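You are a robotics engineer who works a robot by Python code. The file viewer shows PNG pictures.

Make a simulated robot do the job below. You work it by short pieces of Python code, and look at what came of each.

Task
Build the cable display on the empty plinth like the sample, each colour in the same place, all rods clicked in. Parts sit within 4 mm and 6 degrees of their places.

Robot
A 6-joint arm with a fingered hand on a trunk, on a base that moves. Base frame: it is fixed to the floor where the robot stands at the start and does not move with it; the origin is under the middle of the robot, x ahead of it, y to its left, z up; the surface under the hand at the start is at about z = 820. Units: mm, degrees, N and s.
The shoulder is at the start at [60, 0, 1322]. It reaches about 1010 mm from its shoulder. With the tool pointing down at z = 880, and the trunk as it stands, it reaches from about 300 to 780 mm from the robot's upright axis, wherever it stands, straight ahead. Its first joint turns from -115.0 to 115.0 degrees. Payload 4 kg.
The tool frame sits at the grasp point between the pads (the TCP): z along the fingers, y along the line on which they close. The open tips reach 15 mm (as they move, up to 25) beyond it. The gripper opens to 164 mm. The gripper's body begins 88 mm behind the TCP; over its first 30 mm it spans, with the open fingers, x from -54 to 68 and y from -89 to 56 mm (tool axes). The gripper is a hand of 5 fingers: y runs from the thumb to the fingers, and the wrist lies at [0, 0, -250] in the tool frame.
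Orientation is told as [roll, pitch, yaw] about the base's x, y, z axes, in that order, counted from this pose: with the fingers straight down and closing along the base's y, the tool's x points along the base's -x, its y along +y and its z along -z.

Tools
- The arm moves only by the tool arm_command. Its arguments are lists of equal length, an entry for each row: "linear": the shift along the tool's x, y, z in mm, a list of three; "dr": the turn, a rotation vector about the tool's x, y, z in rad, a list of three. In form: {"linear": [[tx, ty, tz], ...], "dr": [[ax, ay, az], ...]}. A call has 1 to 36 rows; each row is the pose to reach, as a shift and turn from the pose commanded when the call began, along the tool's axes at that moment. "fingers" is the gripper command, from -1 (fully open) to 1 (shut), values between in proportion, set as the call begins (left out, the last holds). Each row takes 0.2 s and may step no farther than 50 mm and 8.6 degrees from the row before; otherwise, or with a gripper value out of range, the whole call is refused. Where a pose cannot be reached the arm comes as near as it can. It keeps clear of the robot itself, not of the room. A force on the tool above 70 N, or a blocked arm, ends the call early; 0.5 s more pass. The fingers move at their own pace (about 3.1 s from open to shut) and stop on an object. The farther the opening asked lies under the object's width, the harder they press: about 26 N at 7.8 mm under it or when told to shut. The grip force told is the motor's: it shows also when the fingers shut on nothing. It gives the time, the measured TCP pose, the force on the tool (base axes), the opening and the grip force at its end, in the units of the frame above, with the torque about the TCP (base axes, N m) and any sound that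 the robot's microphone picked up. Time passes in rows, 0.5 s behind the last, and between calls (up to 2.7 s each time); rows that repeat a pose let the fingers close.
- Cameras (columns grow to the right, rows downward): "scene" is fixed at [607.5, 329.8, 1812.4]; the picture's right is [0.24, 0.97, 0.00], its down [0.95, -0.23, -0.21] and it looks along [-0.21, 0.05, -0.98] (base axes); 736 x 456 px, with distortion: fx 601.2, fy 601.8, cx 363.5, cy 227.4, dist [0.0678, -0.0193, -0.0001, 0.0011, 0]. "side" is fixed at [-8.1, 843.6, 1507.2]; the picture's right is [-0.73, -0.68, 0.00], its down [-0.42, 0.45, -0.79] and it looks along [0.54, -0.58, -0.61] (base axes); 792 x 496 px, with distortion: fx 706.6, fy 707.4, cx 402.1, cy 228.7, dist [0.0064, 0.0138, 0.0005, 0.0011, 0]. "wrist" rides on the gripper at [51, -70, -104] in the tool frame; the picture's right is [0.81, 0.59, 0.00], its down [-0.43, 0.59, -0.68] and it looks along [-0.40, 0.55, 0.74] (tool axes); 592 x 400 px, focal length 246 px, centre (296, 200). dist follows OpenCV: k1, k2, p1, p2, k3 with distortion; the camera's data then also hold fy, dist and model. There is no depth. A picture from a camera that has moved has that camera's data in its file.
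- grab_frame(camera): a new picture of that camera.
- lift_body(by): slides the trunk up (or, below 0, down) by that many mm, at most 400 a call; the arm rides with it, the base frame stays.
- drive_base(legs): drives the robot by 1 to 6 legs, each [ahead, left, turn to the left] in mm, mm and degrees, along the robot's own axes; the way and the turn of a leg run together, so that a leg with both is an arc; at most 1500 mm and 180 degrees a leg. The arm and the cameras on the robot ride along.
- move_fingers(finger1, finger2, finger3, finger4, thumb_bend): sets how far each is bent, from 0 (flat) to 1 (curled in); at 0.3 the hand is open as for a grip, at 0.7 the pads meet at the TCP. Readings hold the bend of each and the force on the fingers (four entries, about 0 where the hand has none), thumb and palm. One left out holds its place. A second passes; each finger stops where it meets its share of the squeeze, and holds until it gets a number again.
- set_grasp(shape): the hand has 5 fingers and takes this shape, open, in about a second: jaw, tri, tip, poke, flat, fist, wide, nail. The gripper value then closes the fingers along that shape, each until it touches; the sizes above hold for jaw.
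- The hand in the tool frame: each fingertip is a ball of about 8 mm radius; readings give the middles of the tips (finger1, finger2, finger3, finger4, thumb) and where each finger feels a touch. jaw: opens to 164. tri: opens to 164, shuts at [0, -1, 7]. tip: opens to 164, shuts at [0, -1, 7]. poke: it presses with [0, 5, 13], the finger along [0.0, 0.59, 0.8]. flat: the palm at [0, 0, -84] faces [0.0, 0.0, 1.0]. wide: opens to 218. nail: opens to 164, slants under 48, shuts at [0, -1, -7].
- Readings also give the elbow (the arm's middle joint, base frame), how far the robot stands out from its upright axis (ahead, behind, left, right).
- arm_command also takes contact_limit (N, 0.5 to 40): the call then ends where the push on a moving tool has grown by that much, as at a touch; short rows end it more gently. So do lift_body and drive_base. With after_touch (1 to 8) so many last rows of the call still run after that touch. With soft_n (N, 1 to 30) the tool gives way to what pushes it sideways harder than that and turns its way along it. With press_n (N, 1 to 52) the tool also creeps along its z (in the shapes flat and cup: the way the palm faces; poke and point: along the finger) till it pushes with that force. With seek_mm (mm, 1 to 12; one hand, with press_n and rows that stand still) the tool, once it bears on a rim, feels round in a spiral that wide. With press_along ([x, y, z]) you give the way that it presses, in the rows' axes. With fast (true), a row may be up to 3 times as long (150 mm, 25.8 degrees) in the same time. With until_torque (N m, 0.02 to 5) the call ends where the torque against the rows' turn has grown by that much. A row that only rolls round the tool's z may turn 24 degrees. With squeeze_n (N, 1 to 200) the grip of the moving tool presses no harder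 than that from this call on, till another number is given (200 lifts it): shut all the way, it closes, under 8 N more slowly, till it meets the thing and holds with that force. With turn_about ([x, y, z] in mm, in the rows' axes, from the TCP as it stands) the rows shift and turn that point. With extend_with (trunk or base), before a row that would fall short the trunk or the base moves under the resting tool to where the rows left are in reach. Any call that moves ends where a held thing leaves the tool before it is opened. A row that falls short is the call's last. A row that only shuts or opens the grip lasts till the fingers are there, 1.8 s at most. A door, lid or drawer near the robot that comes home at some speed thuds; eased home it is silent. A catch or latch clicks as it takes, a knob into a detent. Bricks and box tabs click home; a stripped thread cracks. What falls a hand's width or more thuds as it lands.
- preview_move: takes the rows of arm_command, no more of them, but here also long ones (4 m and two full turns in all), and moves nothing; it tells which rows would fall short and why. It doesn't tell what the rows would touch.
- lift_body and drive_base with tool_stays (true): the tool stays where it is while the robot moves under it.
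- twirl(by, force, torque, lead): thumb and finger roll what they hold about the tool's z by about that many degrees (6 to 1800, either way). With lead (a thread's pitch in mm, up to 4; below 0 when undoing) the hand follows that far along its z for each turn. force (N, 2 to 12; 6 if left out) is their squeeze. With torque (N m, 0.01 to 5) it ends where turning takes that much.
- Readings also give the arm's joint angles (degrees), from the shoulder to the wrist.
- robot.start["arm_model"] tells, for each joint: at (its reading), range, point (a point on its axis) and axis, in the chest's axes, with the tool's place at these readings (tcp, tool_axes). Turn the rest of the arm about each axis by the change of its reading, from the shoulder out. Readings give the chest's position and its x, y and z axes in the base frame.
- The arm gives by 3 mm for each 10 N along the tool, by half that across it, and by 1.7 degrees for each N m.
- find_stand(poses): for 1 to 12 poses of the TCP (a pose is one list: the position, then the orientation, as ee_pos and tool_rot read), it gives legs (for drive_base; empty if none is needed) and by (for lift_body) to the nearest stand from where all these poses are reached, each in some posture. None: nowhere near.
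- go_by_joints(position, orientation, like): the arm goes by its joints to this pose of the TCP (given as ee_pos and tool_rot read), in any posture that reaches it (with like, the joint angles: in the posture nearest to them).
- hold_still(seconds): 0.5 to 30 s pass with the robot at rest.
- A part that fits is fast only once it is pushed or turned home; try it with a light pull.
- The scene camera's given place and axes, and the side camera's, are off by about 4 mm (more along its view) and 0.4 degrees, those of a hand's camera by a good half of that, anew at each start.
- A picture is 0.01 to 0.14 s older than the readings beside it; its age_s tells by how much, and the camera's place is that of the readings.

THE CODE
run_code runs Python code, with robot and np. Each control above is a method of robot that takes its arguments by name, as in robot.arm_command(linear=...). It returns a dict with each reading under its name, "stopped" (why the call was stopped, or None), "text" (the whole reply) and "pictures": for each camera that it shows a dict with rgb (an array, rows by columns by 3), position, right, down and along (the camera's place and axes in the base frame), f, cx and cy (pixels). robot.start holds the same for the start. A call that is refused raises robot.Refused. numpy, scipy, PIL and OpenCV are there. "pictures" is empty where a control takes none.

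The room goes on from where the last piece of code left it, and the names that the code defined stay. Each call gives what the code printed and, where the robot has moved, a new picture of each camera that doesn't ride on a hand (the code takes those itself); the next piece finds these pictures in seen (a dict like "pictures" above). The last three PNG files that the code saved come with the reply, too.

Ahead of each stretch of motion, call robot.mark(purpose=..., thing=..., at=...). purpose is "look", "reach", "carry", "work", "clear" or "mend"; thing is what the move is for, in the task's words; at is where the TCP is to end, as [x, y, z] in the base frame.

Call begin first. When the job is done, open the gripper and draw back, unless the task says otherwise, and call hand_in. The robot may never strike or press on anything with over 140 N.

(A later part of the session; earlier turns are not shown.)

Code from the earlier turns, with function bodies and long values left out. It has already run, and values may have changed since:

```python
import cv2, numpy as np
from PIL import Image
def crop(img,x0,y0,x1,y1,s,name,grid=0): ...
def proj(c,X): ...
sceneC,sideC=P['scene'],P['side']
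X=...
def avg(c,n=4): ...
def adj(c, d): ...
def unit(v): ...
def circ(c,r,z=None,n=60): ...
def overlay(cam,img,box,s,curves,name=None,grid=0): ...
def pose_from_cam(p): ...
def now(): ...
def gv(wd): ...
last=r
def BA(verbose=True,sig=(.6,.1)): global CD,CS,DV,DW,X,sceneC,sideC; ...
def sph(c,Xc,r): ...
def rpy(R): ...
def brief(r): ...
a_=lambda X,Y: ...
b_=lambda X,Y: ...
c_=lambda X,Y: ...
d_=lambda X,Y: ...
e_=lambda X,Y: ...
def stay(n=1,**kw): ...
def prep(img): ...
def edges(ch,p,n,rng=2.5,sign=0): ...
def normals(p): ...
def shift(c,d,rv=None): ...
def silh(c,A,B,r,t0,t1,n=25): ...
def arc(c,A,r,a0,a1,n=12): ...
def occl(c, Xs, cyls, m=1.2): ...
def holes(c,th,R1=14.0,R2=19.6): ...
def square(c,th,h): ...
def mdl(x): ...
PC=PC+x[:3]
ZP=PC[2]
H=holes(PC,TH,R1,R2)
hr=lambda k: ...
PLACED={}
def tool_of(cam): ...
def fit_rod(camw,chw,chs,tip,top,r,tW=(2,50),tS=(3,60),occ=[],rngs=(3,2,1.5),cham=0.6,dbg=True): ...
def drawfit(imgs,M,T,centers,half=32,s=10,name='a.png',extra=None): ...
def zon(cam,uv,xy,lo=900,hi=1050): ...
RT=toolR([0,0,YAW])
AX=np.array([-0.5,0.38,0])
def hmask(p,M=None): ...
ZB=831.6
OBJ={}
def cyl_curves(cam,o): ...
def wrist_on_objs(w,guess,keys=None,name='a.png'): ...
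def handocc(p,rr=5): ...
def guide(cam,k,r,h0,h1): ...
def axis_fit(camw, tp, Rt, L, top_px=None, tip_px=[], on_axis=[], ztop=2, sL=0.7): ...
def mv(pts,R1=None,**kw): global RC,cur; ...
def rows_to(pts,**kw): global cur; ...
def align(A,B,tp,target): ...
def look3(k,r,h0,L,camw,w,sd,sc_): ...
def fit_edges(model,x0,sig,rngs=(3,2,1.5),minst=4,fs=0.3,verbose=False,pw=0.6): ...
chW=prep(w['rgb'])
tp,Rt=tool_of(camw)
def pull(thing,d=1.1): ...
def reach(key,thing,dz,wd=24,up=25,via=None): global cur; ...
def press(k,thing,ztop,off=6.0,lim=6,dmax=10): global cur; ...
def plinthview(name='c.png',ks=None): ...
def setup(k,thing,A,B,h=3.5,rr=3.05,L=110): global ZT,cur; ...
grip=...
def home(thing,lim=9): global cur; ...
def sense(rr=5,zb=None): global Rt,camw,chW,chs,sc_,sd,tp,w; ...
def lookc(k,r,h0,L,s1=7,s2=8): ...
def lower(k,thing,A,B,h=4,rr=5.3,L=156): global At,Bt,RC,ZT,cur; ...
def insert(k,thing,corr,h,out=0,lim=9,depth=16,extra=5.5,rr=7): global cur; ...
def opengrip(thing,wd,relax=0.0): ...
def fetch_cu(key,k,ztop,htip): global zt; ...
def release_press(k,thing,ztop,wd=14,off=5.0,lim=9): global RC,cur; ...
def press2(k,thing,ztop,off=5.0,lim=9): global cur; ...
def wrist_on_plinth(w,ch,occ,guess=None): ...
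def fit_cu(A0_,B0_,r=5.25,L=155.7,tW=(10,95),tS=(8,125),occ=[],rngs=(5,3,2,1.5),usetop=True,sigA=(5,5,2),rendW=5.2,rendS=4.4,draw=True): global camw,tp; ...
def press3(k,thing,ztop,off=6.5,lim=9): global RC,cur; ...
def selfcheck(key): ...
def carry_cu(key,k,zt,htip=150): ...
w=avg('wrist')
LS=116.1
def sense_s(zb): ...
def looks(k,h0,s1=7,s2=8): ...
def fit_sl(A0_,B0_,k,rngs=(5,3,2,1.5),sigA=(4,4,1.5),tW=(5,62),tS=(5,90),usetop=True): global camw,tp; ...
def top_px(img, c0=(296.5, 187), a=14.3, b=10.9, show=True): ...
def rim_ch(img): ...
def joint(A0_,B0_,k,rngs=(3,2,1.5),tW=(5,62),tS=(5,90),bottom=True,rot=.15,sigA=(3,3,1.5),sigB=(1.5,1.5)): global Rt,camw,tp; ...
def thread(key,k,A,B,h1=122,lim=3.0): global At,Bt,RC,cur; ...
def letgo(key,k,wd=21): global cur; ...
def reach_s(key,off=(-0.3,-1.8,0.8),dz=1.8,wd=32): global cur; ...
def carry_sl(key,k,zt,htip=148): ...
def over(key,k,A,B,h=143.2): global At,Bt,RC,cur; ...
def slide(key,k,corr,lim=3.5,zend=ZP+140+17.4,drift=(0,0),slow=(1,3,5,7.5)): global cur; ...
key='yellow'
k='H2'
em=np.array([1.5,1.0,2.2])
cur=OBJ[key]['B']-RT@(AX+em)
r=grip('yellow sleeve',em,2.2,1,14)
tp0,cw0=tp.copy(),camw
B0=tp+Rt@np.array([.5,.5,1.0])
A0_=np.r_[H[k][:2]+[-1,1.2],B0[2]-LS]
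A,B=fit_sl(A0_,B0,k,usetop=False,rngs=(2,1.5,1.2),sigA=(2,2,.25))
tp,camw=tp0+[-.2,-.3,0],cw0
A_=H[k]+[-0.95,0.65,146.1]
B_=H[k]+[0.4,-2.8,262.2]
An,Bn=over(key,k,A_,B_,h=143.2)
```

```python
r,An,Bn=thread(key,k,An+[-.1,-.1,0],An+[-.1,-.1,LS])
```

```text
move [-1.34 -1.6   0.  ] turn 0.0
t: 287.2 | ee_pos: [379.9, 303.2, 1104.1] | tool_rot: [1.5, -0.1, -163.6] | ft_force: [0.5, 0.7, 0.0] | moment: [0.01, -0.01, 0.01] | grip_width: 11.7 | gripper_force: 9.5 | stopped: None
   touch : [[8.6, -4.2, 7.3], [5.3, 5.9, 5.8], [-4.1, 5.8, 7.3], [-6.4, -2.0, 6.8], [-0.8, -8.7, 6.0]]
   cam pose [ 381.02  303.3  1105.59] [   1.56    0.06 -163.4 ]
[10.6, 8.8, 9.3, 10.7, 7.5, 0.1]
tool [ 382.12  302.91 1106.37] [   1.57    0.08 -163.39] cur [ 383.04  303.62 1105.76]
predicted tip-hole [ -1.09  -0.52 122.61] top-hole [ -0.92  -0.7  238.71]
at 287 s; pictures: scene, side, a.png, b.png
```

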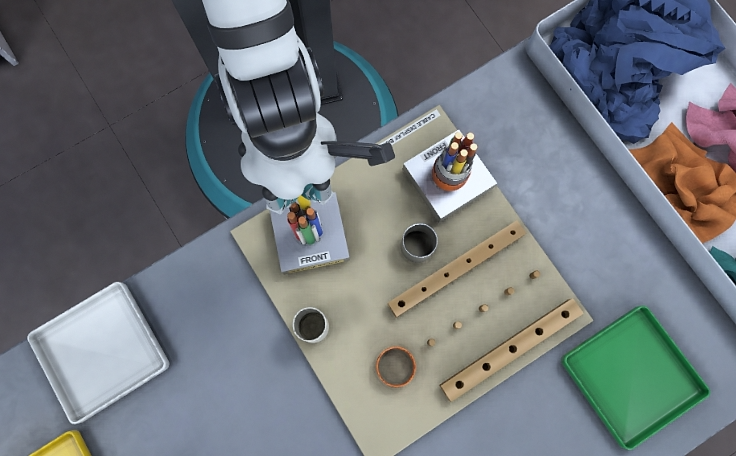

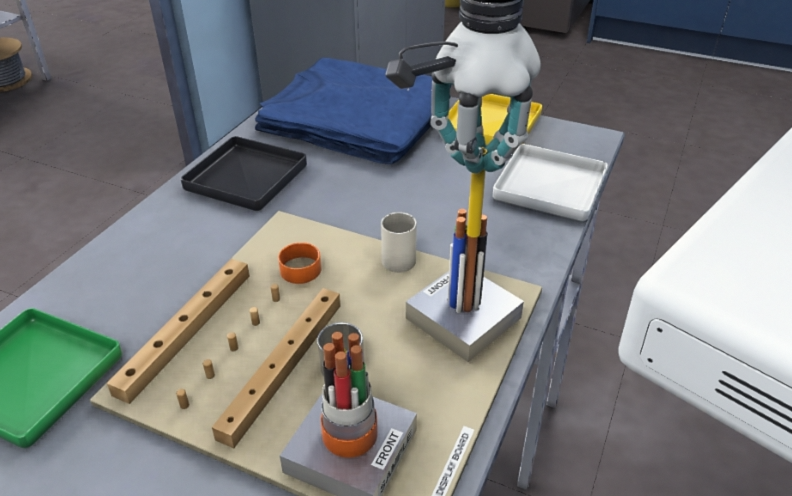

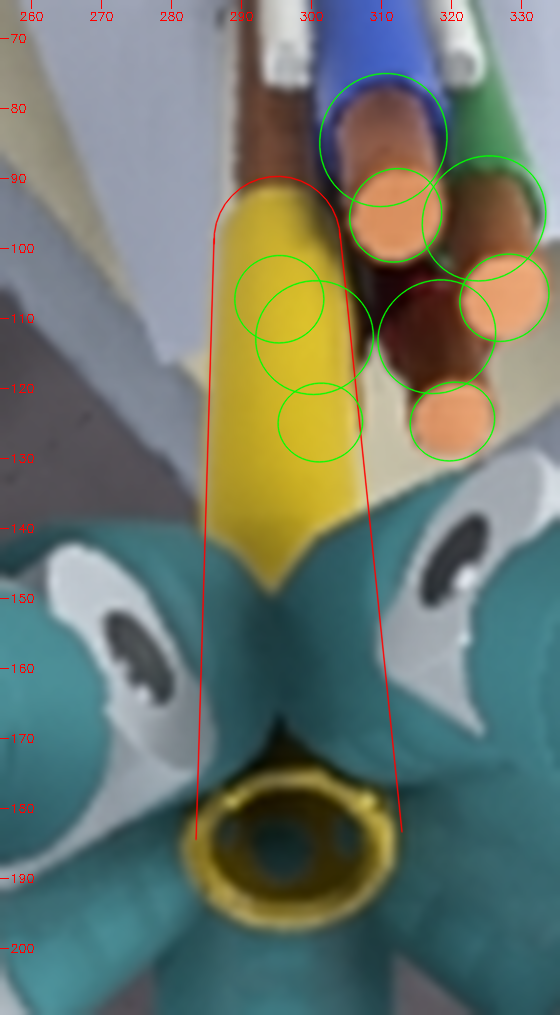

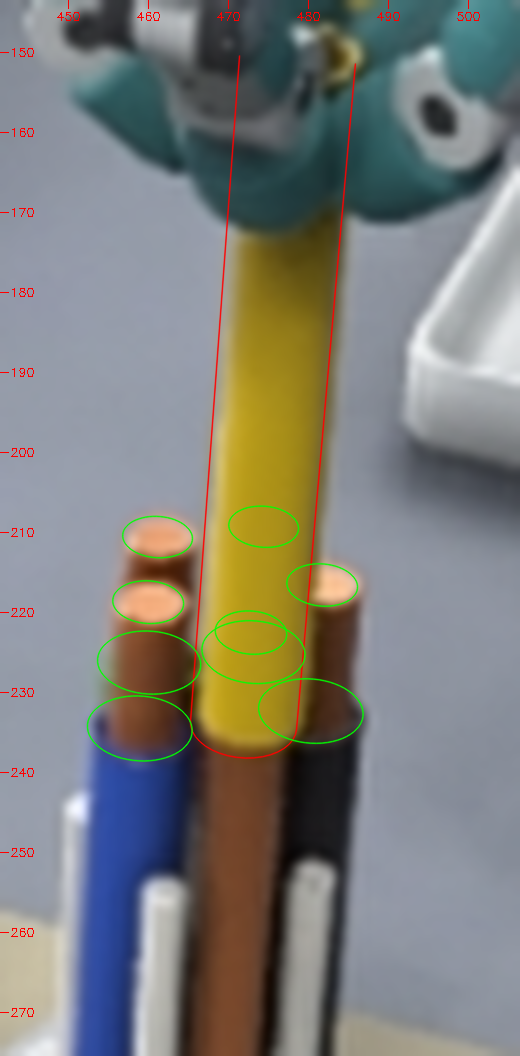

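```python
r,An,Bn=slide(key,k,np.array([0.7,0.6]),slow=(1.5,4,6.5,9,12),zend=ZP+140+17.9)
if not r['stopped'] and An[2]-ZP<45: r=letgo(key,k)
```

```text
t: 291.6 | ee_pos: [381.6, 303.9, 1023.0] | tool_rot: [1.5, -0.1, -163.6] | ft_force: [-0.4, -1.1, -0.2] | moment: [0.02, 0.03, 0.01] | grip_width: 12.4 | gripper_force: 9.8 | stopped: None
   touch : [[8.2, -4.1, 7.3], [4.8, 6.3, 6.4], [-3.7, 5.6, 7.3], [-6.1, -1.7, 6.8], [-0.3, -8.3, 6.2]]
   cam pose [ 382.26  303.72 1024.24] [   1.62    0.1  -163.44]
[10.7, 8.7, 9.5, 11.0, 7.0, 0.1]
tool [ 383.23  303.53 1024.95] [   1.62    0.1  -163.43] cur [ 382.82  303.51 1024.55]
predicted tip-hole [ 0.08 -0.01 41.19] top-hole [  0.19  -0.09 157.29]
OPEN 21.1 [0.2, 0.7, -1.3] None None
tool [ 383.25  303.85 1024.77] [   1.62    0.14 -163.43] cur [ 383.23  303.53 1024.95]
at 293 s; pictures: scene, side, a.png, b.png
```

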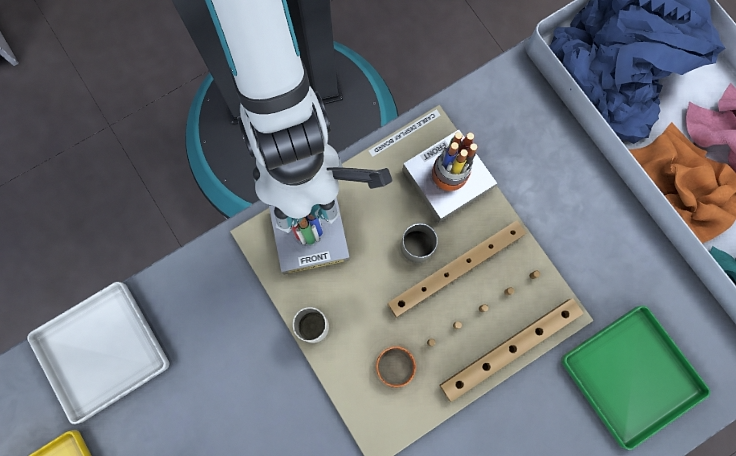

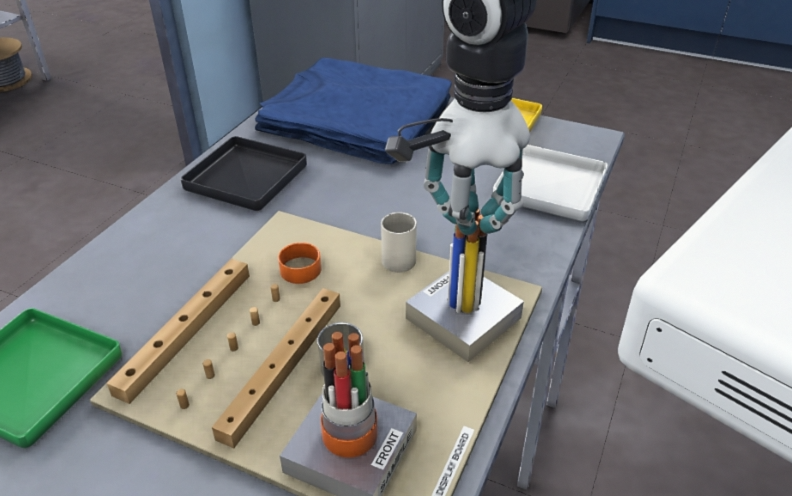

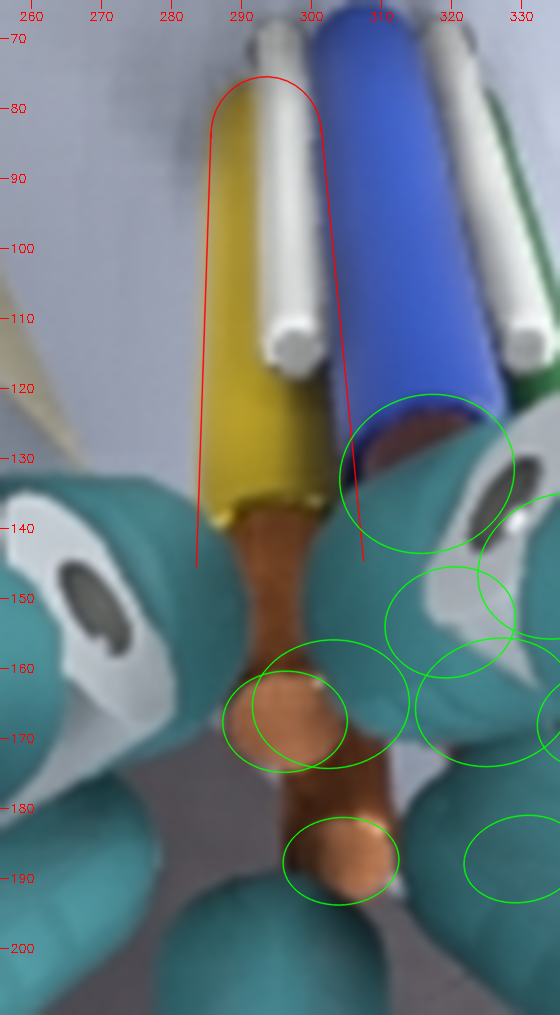

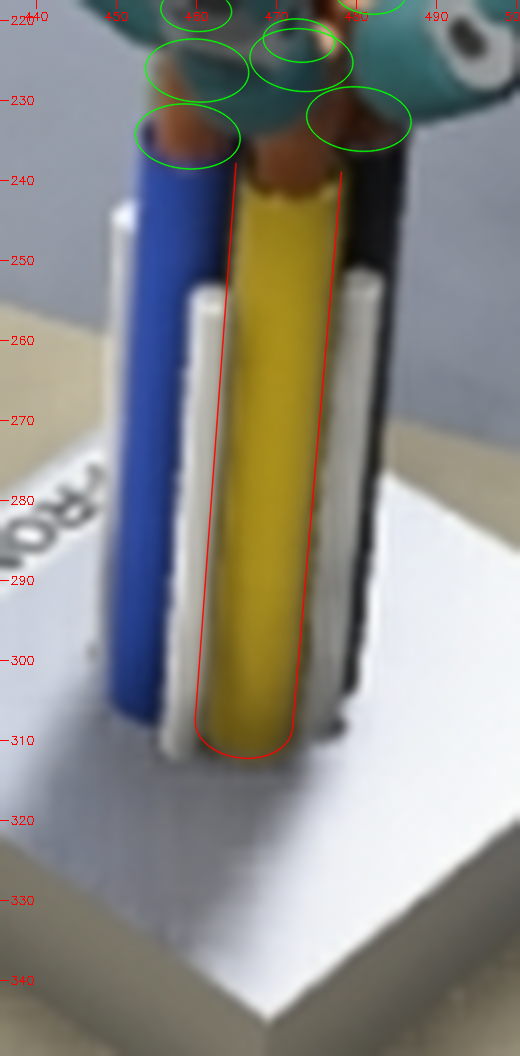

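```python
PLACED['s'+k]=(H[k][0],H[k][1],ZP,ZP+LS,7.9)
sd=avg('side',8); sc_=avg('scene',8); chs=prep(sd['rgb']); chc=prep(sc_['rgb'])
RING={}
samp=[(354.6,540.7,ZP,ZP+140,23),(354.6,540.7,ZP,ZP+72,27)]
def fit_ring(name,c,R,h):
    def mdl(x):
        A=np.r_[c[:2]+x[:2],ZB]; B=A+[0,0,h+x[2]]; r=R+x[3]; out=[]
        for cam,ch in((sideC,chs),(sceneC,chc)):
            cs=[arc(cam,B,r,100,260,n=30),arc(cam,A,r,-70,70,n=24)]+silh(cam,A,B,r,3,h-3,n=10)
            for e in cs: out.append((ch,proj(cam,e),occl(cam,e,samp)))
        return out
    x,T=fit_edges(mdl,np.zeros(4),[2,2,2,1.5],rngs=(1.5,1.2,1.0),verbose=True)
    A=np.r_[c[:2]+x[:2],ZB]; B=A+[0,0,h+x[2]]; r=R+x[3]; print(name,B,'h',B[2]-ZB,'OD',2*r)
    RING[name]=dict(A=A,B=B,r=r,ch=0)
    ims=[]
    for cam,im in((sideC,sd),(sceneC,sc_)):
        p=proj(cam,(A+B)/2)[0]
        ims.append(overlay(cam,im['rgb'],(p[0]-32,p[1]-32,p[0]+32,p[1]+32),7,[(circ(B,r),(255,0,0)),(arc(cam,A,r,-90,90,30),(255,0,0))]))
    return np.vstack([i[:448,:448] for i in ims])
o=[fit_ring('white',X['white'],25.5,71.5),fit_ring('grey',X['grey'],27.4,50),fit_ring('orange',X['orange'],30.5,27)]
Image.fromarray(np.hstack(o)).save('a.png')
Image.fromarray(np.hstack([crop(sd['rgb'],305,320,395,465,6,None,10),crop(sc_['rgb'],425,125,485,198,12,None,10)[:870]])).save('b.png')
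```

```text
rms 0.166
white [540.71 267.   902.6 ] h 71.0012597567121 OD 48.20232015482184
rms 0.135
grey [452.86 462.25 881.57] h 49.96805640723426 OD 51.014391543919515
rms 0.191
orange [630.47 378.5  858.6 ] h 26.998940773938557 OD 58.070957985833104
at 293 s; pictures: a.png, b.png
```

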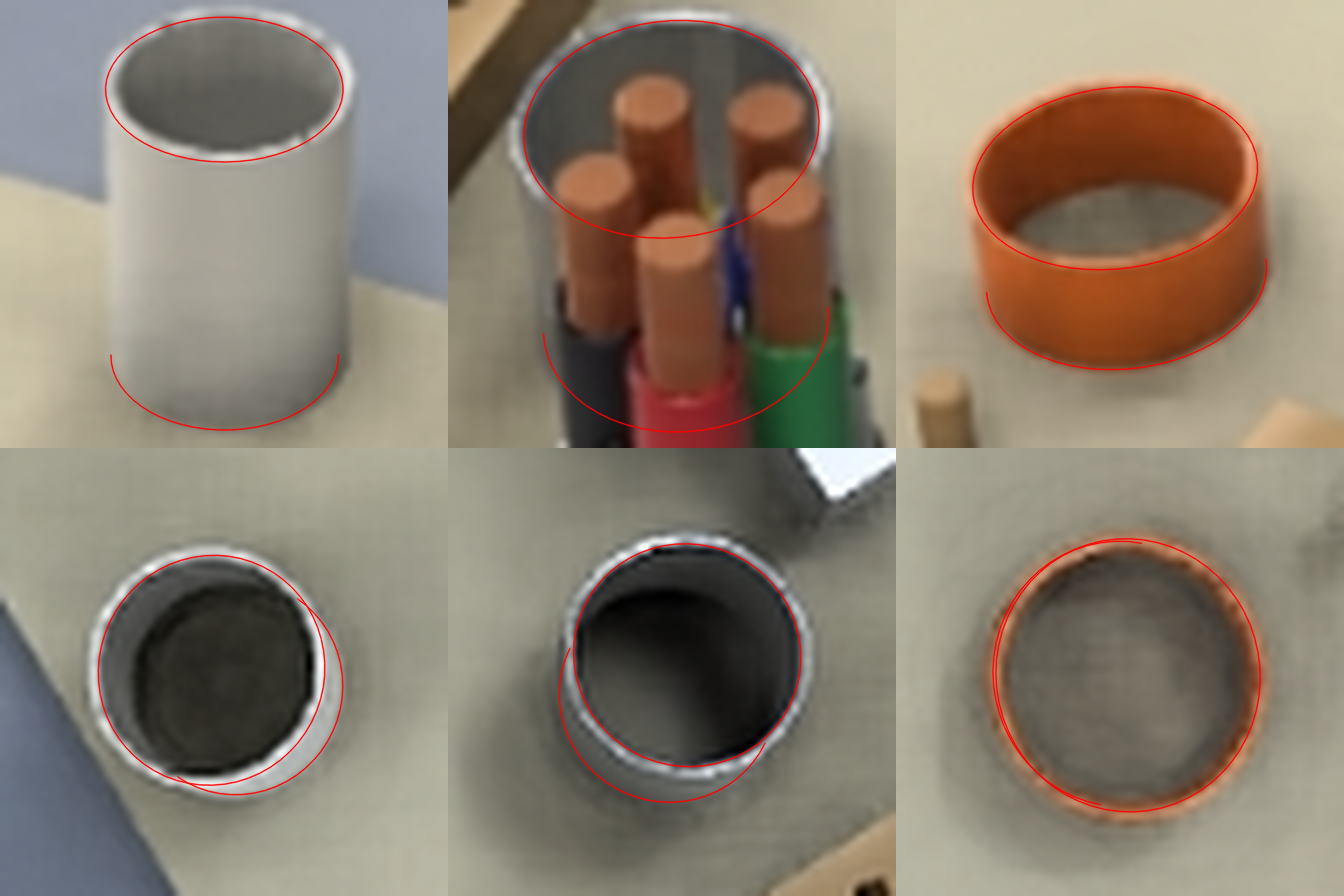

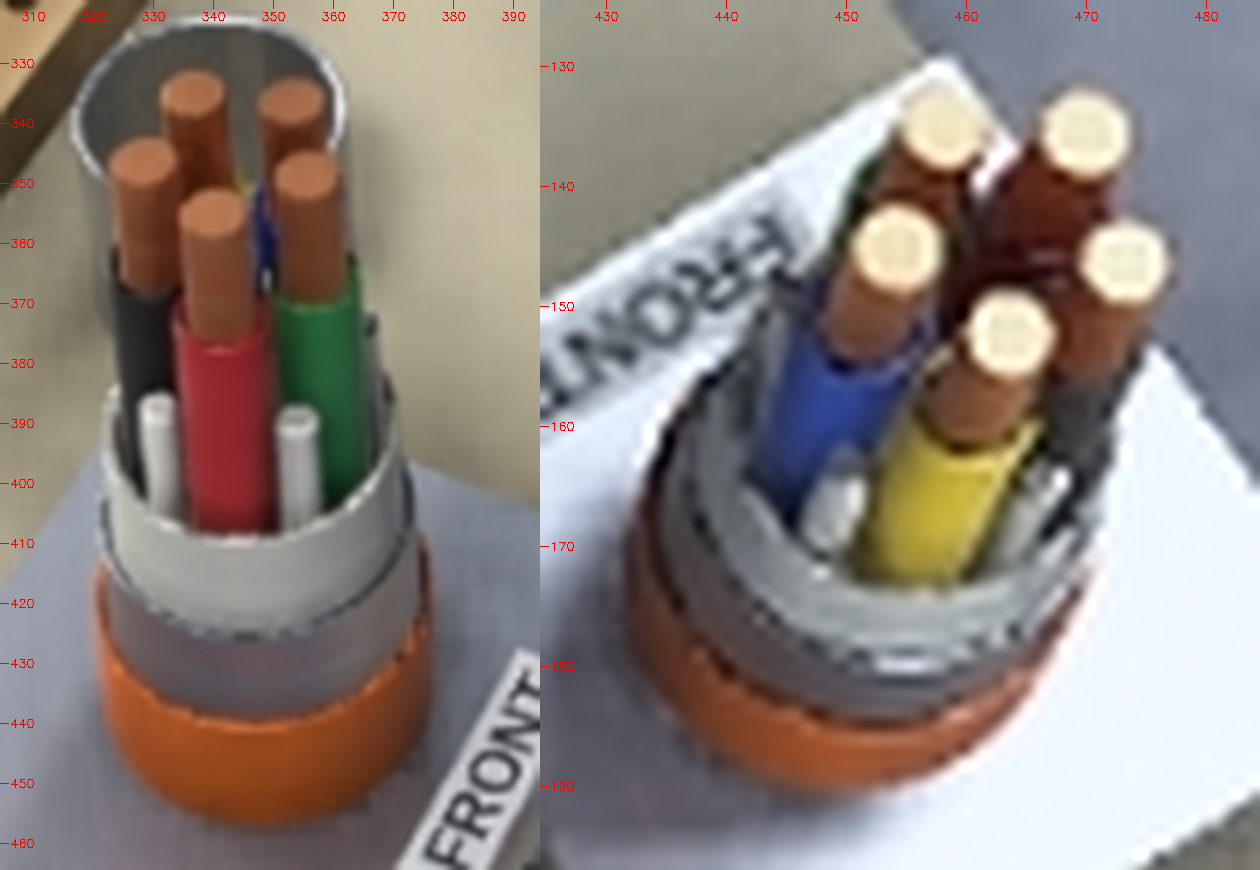

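```python
def fit_ring(name,c,R,Ri,h):
    def mdl(x):
        A=np.r_[c[:2]+x[:2],ZB]; B=A+[0,0,h+x[2]]; r=R+x[3]; ri=Ri+x[4]; out=[]
        for cam,ch in((sideC,chs),(sceneC,chc)):
            cs=[circ(B,ri,n=60)]
            if cam is sideC: cs+=silh(cam,A,B,r,3,h-5,n=14)+[arc(cam,A,r,-70,70,n=24)]
            for e in cs: out.append((ch,proj(cam,e),occl(cam,e,samp)))
        return out
    x,T=fit_edges(mdl,np.zeros(5),[2,2,2,1.,1.],rngs=(1.2,1.0,1.0),verbose=True)
    A=np.r_[c[:2]+x[:2],ZB]; B=A+[0,0,h+x[2]]; r=R+x[3]; ri=Ri+x[4]; print(name,B,'h',B[2]-ZB,'OD',2*r,'ID',2*ri)
    RING[name]=dict(A=A,B=B,r=r,ri=ri,ch=0)
    ims=[]
    for cam,im in((sideC,sd),(sceneC,sc_)):
        p=proj(cam,(A+B)/2)[0]
        ims.append(overlay(cam,im['rgb'],(p[0]-32,p[1]-32,p[0]+32,p[1]+32),7,[(circ(B,r),(255,0,0)),(circ(B,ri),(0,255,0)),(arc(cam,A,r,-90,90,30),(255,0,0))]))
    return np.vstack([i[:448,:448] for i in ims])
o=[fit_ring('white',X['white'],25.3,23.2,71.5),fit_ring('grey',X['grey'],27.4,25.7,50),fit_ring('orange',X['orange'],30.3,27.8,27)]
Image.fromarray(np.hstack(o)).save('a.png')
print(robot.start.keys())
```

```text
rms 0.096
white [540.17 266.19 903.58] h 71.9793432499547 OD 50.389093186919965 ID 45.88191040657304
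rms 0.124
grey [452.92 462.18 881.37] h 49.76744460562816 OD 54.5238921611207 ID 51.29433154663951
rms 0.128
orange [631.29 378.36 859.5 ] h 27.899693373720083 OD 59.51036412576623 ID 55.586525979367096
dict_keys(['stopped', 'text', 't', 'ee_pos', 'tool_rot', 'ft_force', 'moment', 'grip_width', 'gripper_force', 'shape', 'bend', 'finger forces', 'fingertips', 'joint angles', 'elbow', 'trunk travel left (down, up)', 'robot x, y, heading', 'stands out', 'chest position', 'chest axes', 'pictures', 'arm_model'])
at 293 s; pictures: a.png
```

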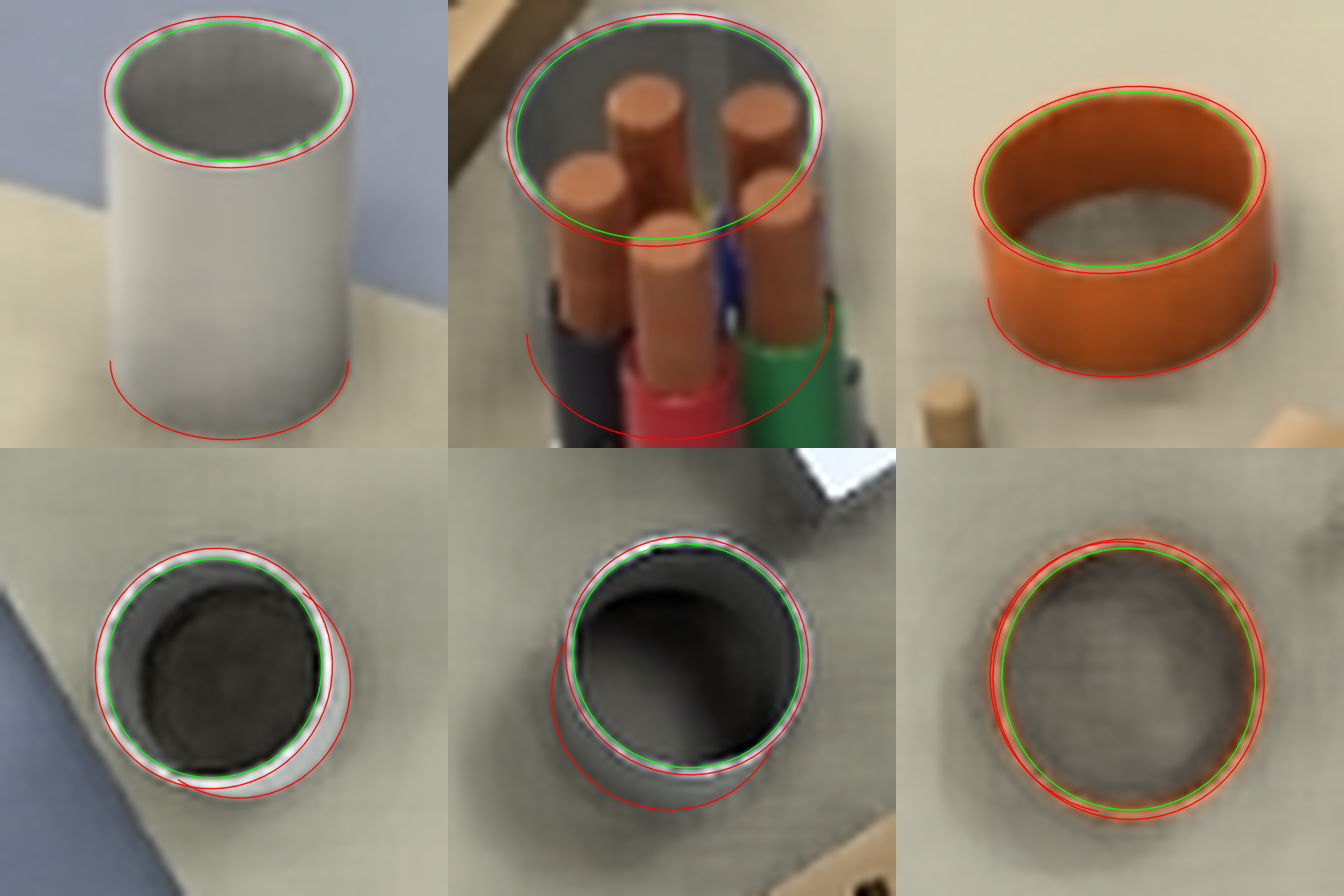

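```python
def reach_r(key,wd,dz,pts=None,off=(0,0,0)):
    global cur,w
    o=RING[key]; g=o['B']+[0,0,dz]-RT@AX+np.array(off); d=unit(np.r_[cur[:2]-g[:2],0])
    robot.mark(purpose='reach',thing=key+' ring',at=g.round(1).tolist())
    r=mv(pts(g,d)+[g],R1=RT,v=36,rad=[24]*(len(pts(g,d))-1)+[26],v0=10,v1=6,acc=10,fingers=gv(wd)); brief(r); print(r['fingertips'],r['finger forces'])
    w=avg('wrist'); cam=adj(w,DW); cam=shift(cam,cur-pose_from_cam(w)[0])
    overlay(cam,w['rgb'],(216,70,376,260),5,[(circ(o['B'],o['r']),(255,0,0)),(circ(o['B'],o['ri']),(0,255,0)),(arc(cam,o['A'],o['r'],-90,90,30),(255,0,0))],'a.png',10)
    return cam
key='white'
cam=reach_r(key,65,0.8,lambda g,d:[np.r_[cur[:2],1056],np.r_[(g+d*30)[:2],1040],g+[0,0,55]],off=(0.5,0.5,0))
plinthview('c.png')
```

```text
t: 295.8 | ee_pos: [537.9, 267.5, 901.6] | tool_rot: [-0.1, -0.1, -163.6] | ft_force: [-0.6, -0.3, 0.4] | moment: [-0.02, 0.02, -0.02] | grip_width: 66.1 | gripper_force: 0.0 | stopped: None
   cam pose [540.14 267.71 901.93] [   0.03    0.   -163.61]
[[39.8, -12.6, 6.3], [24.7, 32.1, 7.5], [-23.6, 32.4, 6.7], [-37.5, -12.2, 5.8], [-0.5, -41.6, 6.2]] [0.0, 0.1, 0.1, 0.1, 0.0, 0.1]
at 296 s; pictures: scene, side, a.png, c.png
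```

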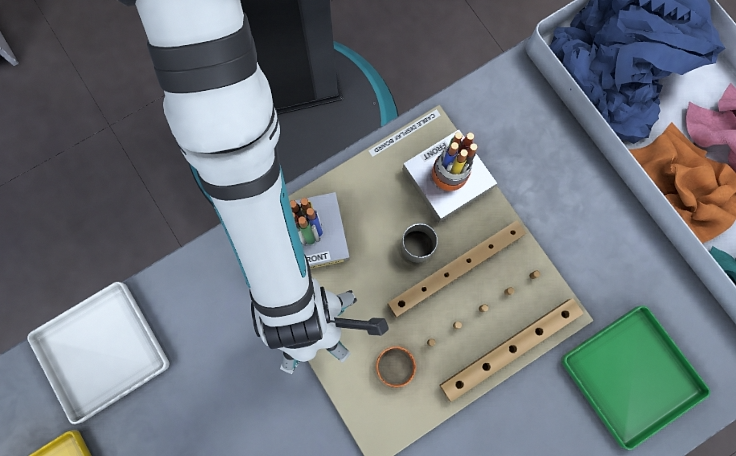

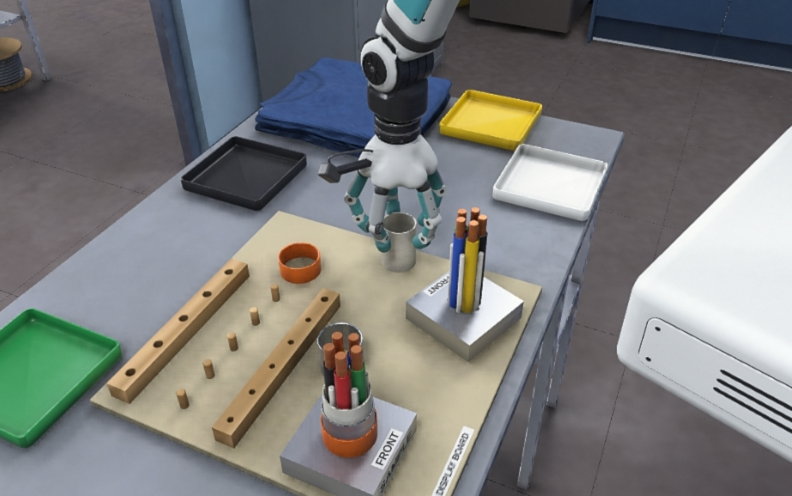

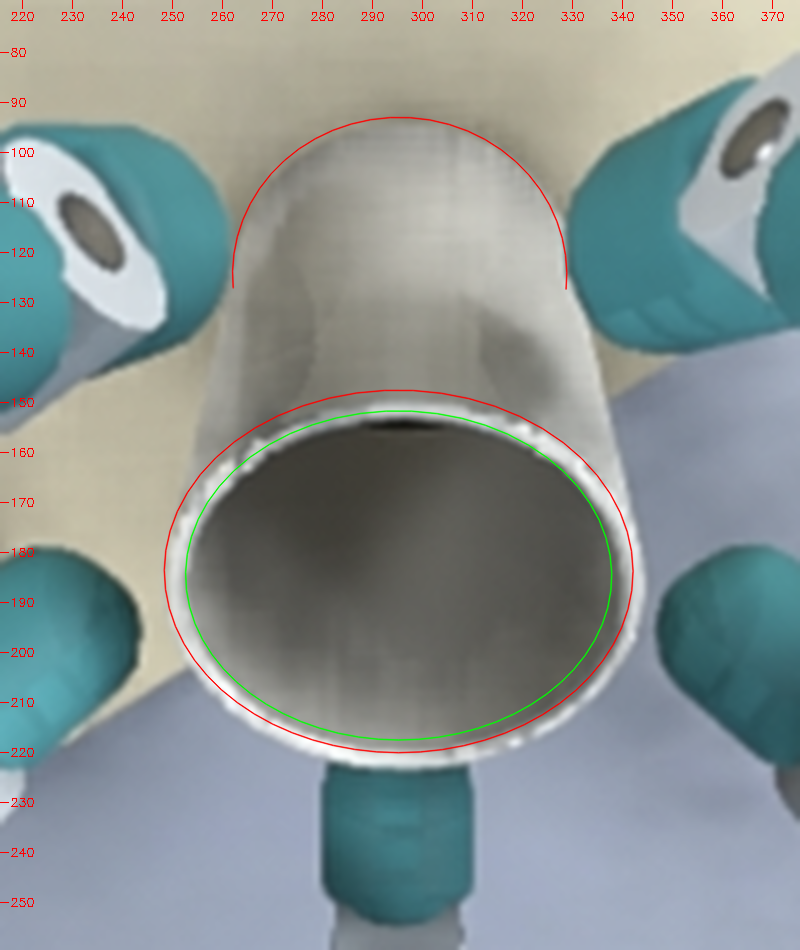

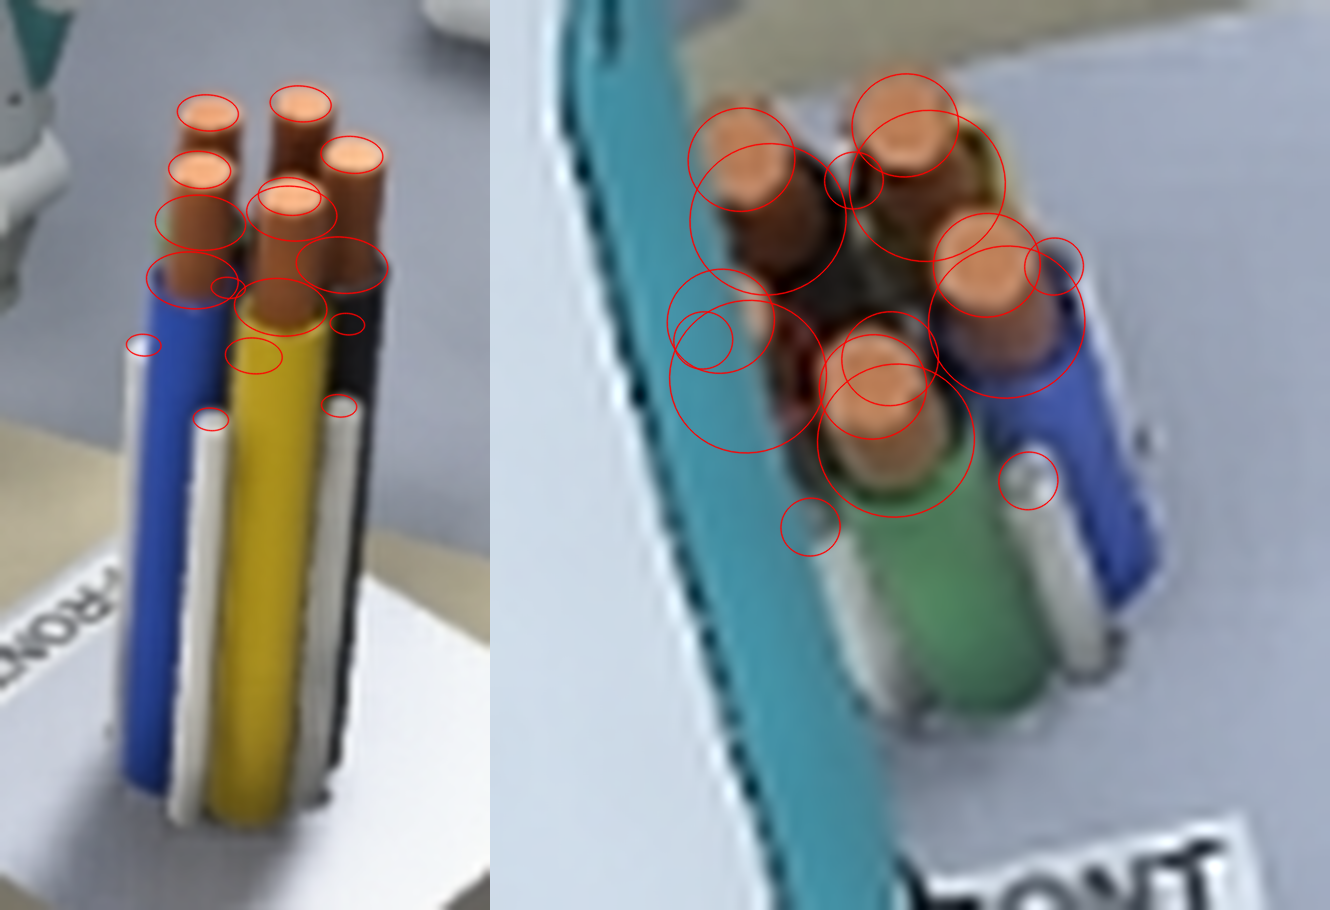

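```python
def ring_self(key,cam,d0=(0,0,0),rngs=(2,1.5,1.2),barc=60,inner=(-110,110),sil=True):
    o=RING[key]; ch=prep(w['rgb']); c0=shift(cam,d0); h=o['B'][2]-ZB
    def mdl(x):
        c=shift(c0,x[:3]); r=o['r']+x[3]; ri=o['ri']+x[4]; B=o['B']
        cs=[arc(c,B,r,95,265,n=50),arc(c,B,ri,*inner,n=50),arc(c,o['A'],r,-barc,barc,n=24)]
        if sil: cs+=silh(c,o['A'],B,r,h-32,h-4,n=12)
        return [(ch,proj(c,e_),None) for e_ in cs]
    x,T=fit_edges(mdl,np.zeros(5),[2,2,2,.3,.5],rngs=rngs,verbose=True)
    c=shift(c0,x[:3]); t_,R_=tool_of(c); e=R_.T@(o['B']-t_)-AX
    print('tool',t_,'top in tool',e,'r',o['r']+x[3],'ri',o['ri']+x[4],'readings z',last['ee_pos'][2]+1.5-o['B'][2],now()[0][2]+.6-o['B'][2])
    drawfit([(w['rgb'],ch)],mdl(x),T,[(296,160)],half=80,s=6,name='a.png')
    return e,t_,x
e,t_,x=ring_self(key,cam,(-.6,.2,-1.8))
```

```text
rms 0.154
tool [540.26 267.39 901.89] top in tool [ 0.08  0.75 -1.69] r 25.272914515382414 ri 23.51534519939403 readings z -0.47934324995469524 -1.0484052999626101
at 296 s; pictures: a.png
```

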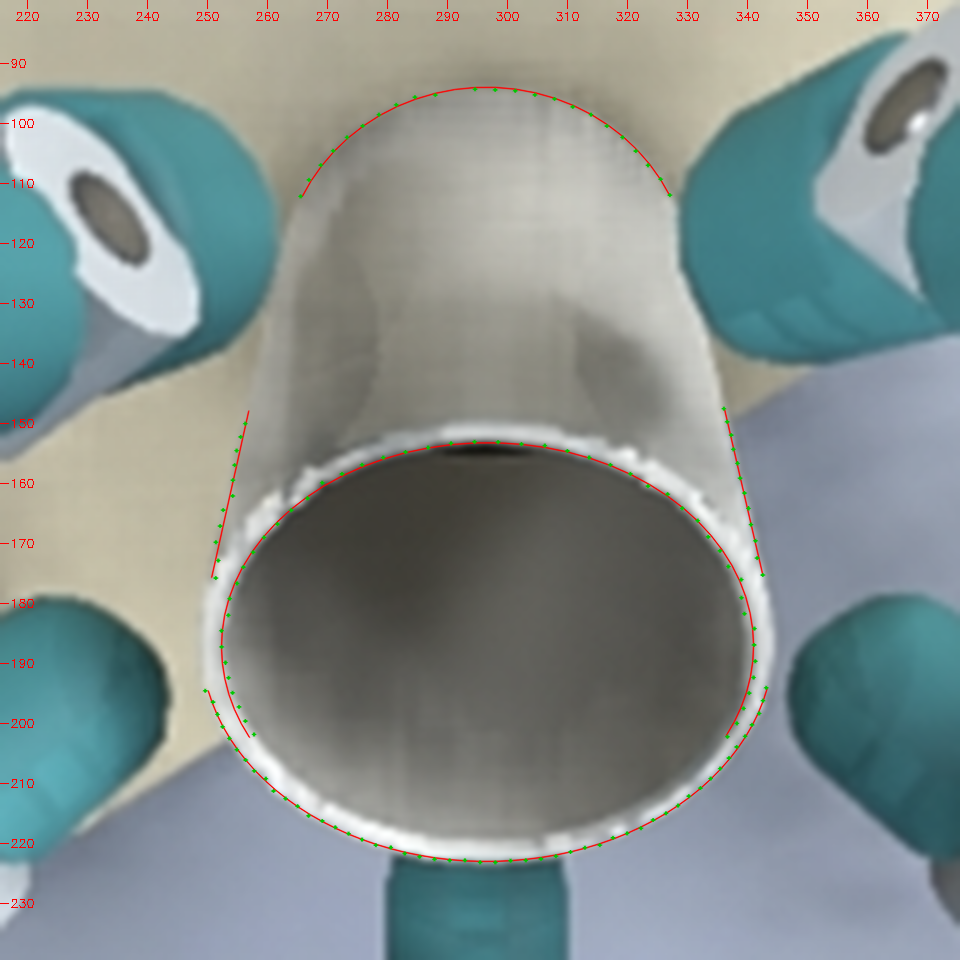

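```python
RING[key]['r']=25.27; RING[key]['ri']=23.5
cur=t_.copy()
r=grip('white ring',np.array([-0.4,1.1,-1.7]),-1.2,1,6)
w=avg('wrist'); cam=adj(w,DW); cam=shift(cam,cur-pose_from_cam(w)[0]); e,t_,x=ring_self(key,cam,barc=35,sil=False); print(r['t'])
```

```text
GRIP 48.1 6.0 [4.6, 5.5, 5.2, 4.7, 5.2, 0.0] [[30.6, -9.0, 6.0], [17.9, 24.8, 6.2], [-16.8, 23.6, 5.7], [-29.0, -8.8, 5.8], [-0.5, -32.1, 5.3]] [0.2, 0.0, -0.2] [[25.3, -7.9, 5.9], [16.7, 18.7, 6.9], [-14.1, 19.7, 6.7], [-23.0, -7.1, 5.9], [-0.2, -26.3, 6.2]]
rms 0.181
tool [540.69 265.91 902.17] top in tool [ 0.08 -0.8  -1.41] r 25.42687545235777 ri 24.139686211411323 readings z -1.079343249954718 -0.29540325954235414
297.9
at 298 s; pictures: scene, side, a.png
```

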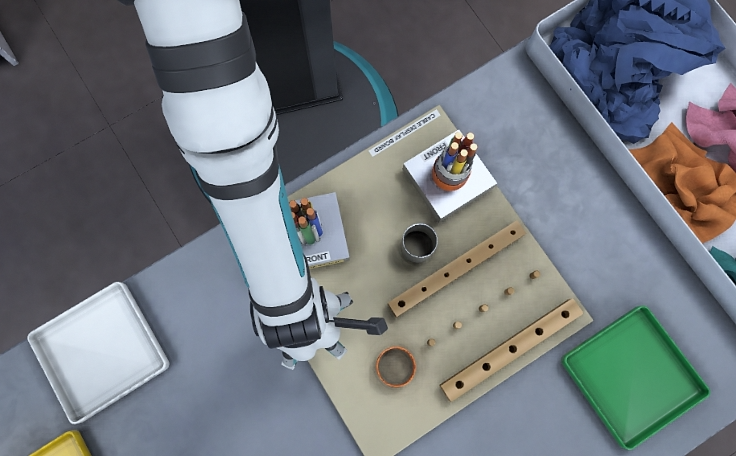

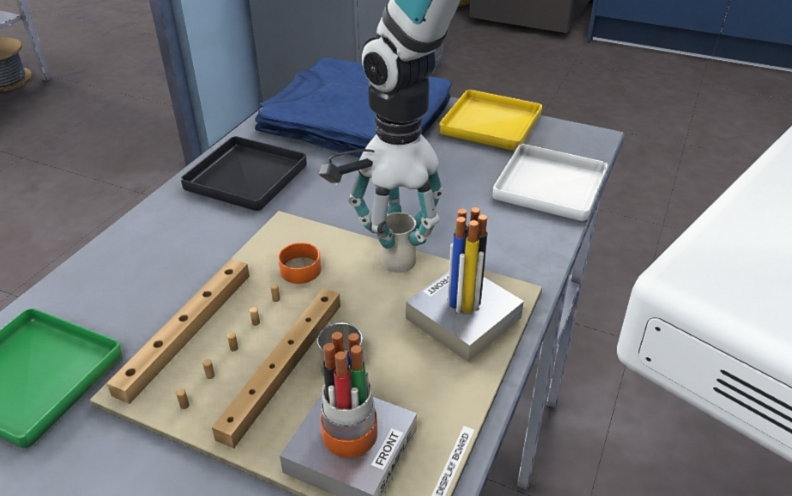

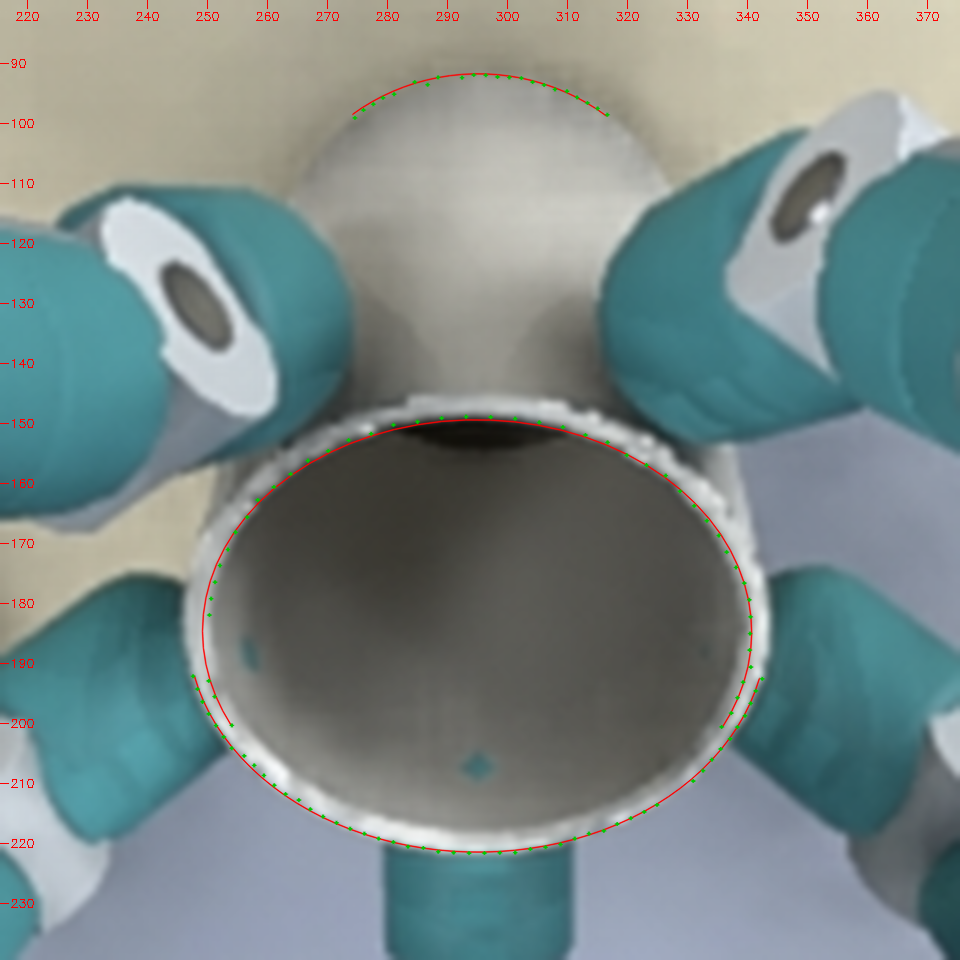

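```python
PCv=np.r_[PC[:2],ZP]; print(PC,H['hc'])
def lookr(key,h0,c=None,s2=7):
    o=RING[key]; h=o['B'][2]-ZB; c=PCv if c is None else c
    ex=[(circ(np.array([p[0],p[1],p[3]]),p[4]),(0,255,0)) for p in PLACED.values() if p[4]<6 or p[4]>20]
    def gd(cam):
        A=c+[0,0,h0]; return [(e_,(255,0,0)) for e_ in silh(cam,A,A+[0,0,h],o['r'],0,h,n=2)]+[(arc(cam,A,o['r'],-90,90,n=30),(255,0,0)),(circ(A+[0,0,h],o['r']),(255,0,0))]
    overlay(camw,w['rgb'],(226,30,366,235),5,gd(camw)+ex,'a.png',10)
    p=proj(sideC,c+[0,0,h0])[0]
    overlay(sideC,sd['rgb'],(p[0]-45,p[1]-85,p[0]+45,p[1]+55),s2,gd(sideC)+ex,'b.png',10)
def fit_held(key,A0_,B0_,rngs=(3,2,1.5,1.2),tS=None,barc=38,sarc=(-70,70),sigA=(3,3,1.5),sigB=(2,2),camsig=.4,inner=None):
    global camw,tp
    o=RING[key]; h=o['B'][2]-ZB; tS=tS or (3,h-26); c0=camw
    def geo(x):
        A=A0_+x[:3]; B=B0_+np.r_[x[3:5],x[2]]; return A,B,o['r']+x[5]
    def tl(P,C,A,B):
        n=unit(B-A); P=P.copy(); P[:,2]-=((P[:,:2]-C[:2])@n[:2])/n[2]; return P
    def mdl(x):
        A,B,rr=geo(x); cw=shift(c0,x[6:9]); out=[]
        for e in silh(sideC,A,B,rr+x[9],*tS,n=20): out.append((chs,proj(sideC,e),None))
        out.append((chs,proj(sideC,tl(arc(sideC,A,rr+x[9],*sarc,n=30),A,A,B)),None))
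        out.append((chW,proj(cw,tl(arc(cw,A,rr,-barc,barc,n=20),A,A,B)),None))
        out.append((chW,proj(cw,tl(arc(cw,B,rr,70,290,n=60),B,A,B)),None))
        if inner: out.append((chW,proj(cw,tl(arc(cw,B,inner+x[10],-60,60,n=30),B,A,B)),None))
        return out
    x,T=fit_edges(mdl,np.zeros(11),list(sigA)+list(sigB)+[.15,camsig,camsig,camsig,.2,.2],rngs=rngs,verbose=True)
    A,B,rr=geo(x); M=mdl(x); camw=shift(c0,x[6:9]); tp=tp+x[6:9]; print('cam shift',x[6:9],'dr',x[5],x[9:])
    drawfit([(w['rgb'],chW),(sd['rgb'],chs)],M,T,[(296,158),proj(sideC,A+(B-A)*.35)[0]],half=72,s=5,name='c.png')
    print('bottom-axis',A-PCv,'top-axis',B-PCv,'bottom in tool',Rt.T@(A-tp),'top in tool',Rt.T@(B-tp))
    return A,B
def carry_r(key,Bt0,hb=148,via=None):
    o=RING[key]; h=o['B'][2]-ZB
    hov=PCv+[0,0,hb+h]-RT@Bt0+[-.5,.6,0]; d=unit(np.r_[cur[:2]-hov[:2],0])
    robot.mark(purpose='carry',thing=key+' ring',at=hov.round(1).tolist())
    pts=via(hov,d) if via else [np.r_[cur[:2],hov[2]-15],hov+d*55+[0,0,12]]
    r=mv(pts+[hov],rad=[45]*(len(pts)-1)+[28],v=38,v0=6,v1=6,acc=7); brief(r); print(r['fingertips'],r['finger forces'])
    sense(o['r']+2,ZP+hb); lookr(key,hb)
    B0=tp+Rt@Bt0; return B0-[0,0,h],B0
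Bt0=np.array([-0.4,-0.4,-1.4])
A0_,B0_=carry_r(key,Bt0); tp0,cw0=tp.copy(),camw
A,B=fit_held(key,A0_,B0_)
```

```text
[394.62 294.95 866.65] [394.62 294.95 866.65]
t: 301.0 | ee_pos: [392.1, 296.7, 1084.6] | tool_rot: [-0.1, 0.0, -163.6] | ft_force: [0.2, -0.3, -0.6] | moment: [0.0, 0.03, -0.02] | grip_width: 48.1 | gripper_force: 5.7 | stopped: None
   touch : [[25.0, -8.2, 5.8], [16.5, 18.7, 7.4], [-13.7, 19.9, 6.0], [-22.9, -7.2, 5.5], [-0.3, -26.0, 5.9]]
   cam pose [ 393.7   296.69 1085.25] [   0.06    0.03 -163.47]
[[30.6, -9.0, 6.0], [17.9, 24.8, 6.2], [-18.2, 23.2, 6.2], [-29.0, -8.8, 5.8], [-0.5, -32.1, 5.3]] [4.7, 5.4, 4.8, 4.8, 4.9, 0.0]
tool [ 395.55  296.04 1086.03] [   0.05    0.04 -163.46] cur [ 394.62  295.28 1085.23]
rms 0.1
cam shift [-0.31 -0.45  0.12] dr 0.0911111542569849 [-0.05  0.  ]
bottom-axis [  0.76   0.88 150.02] top-axis [  0.54   2.39 222.  ] bottom in tool [ 0.15 -0.26 69.48] top in tool [ 0.42 -1.71 -2.5 ]
at 301 s; pictures: scene, side, a.png, b.png, c.png
```

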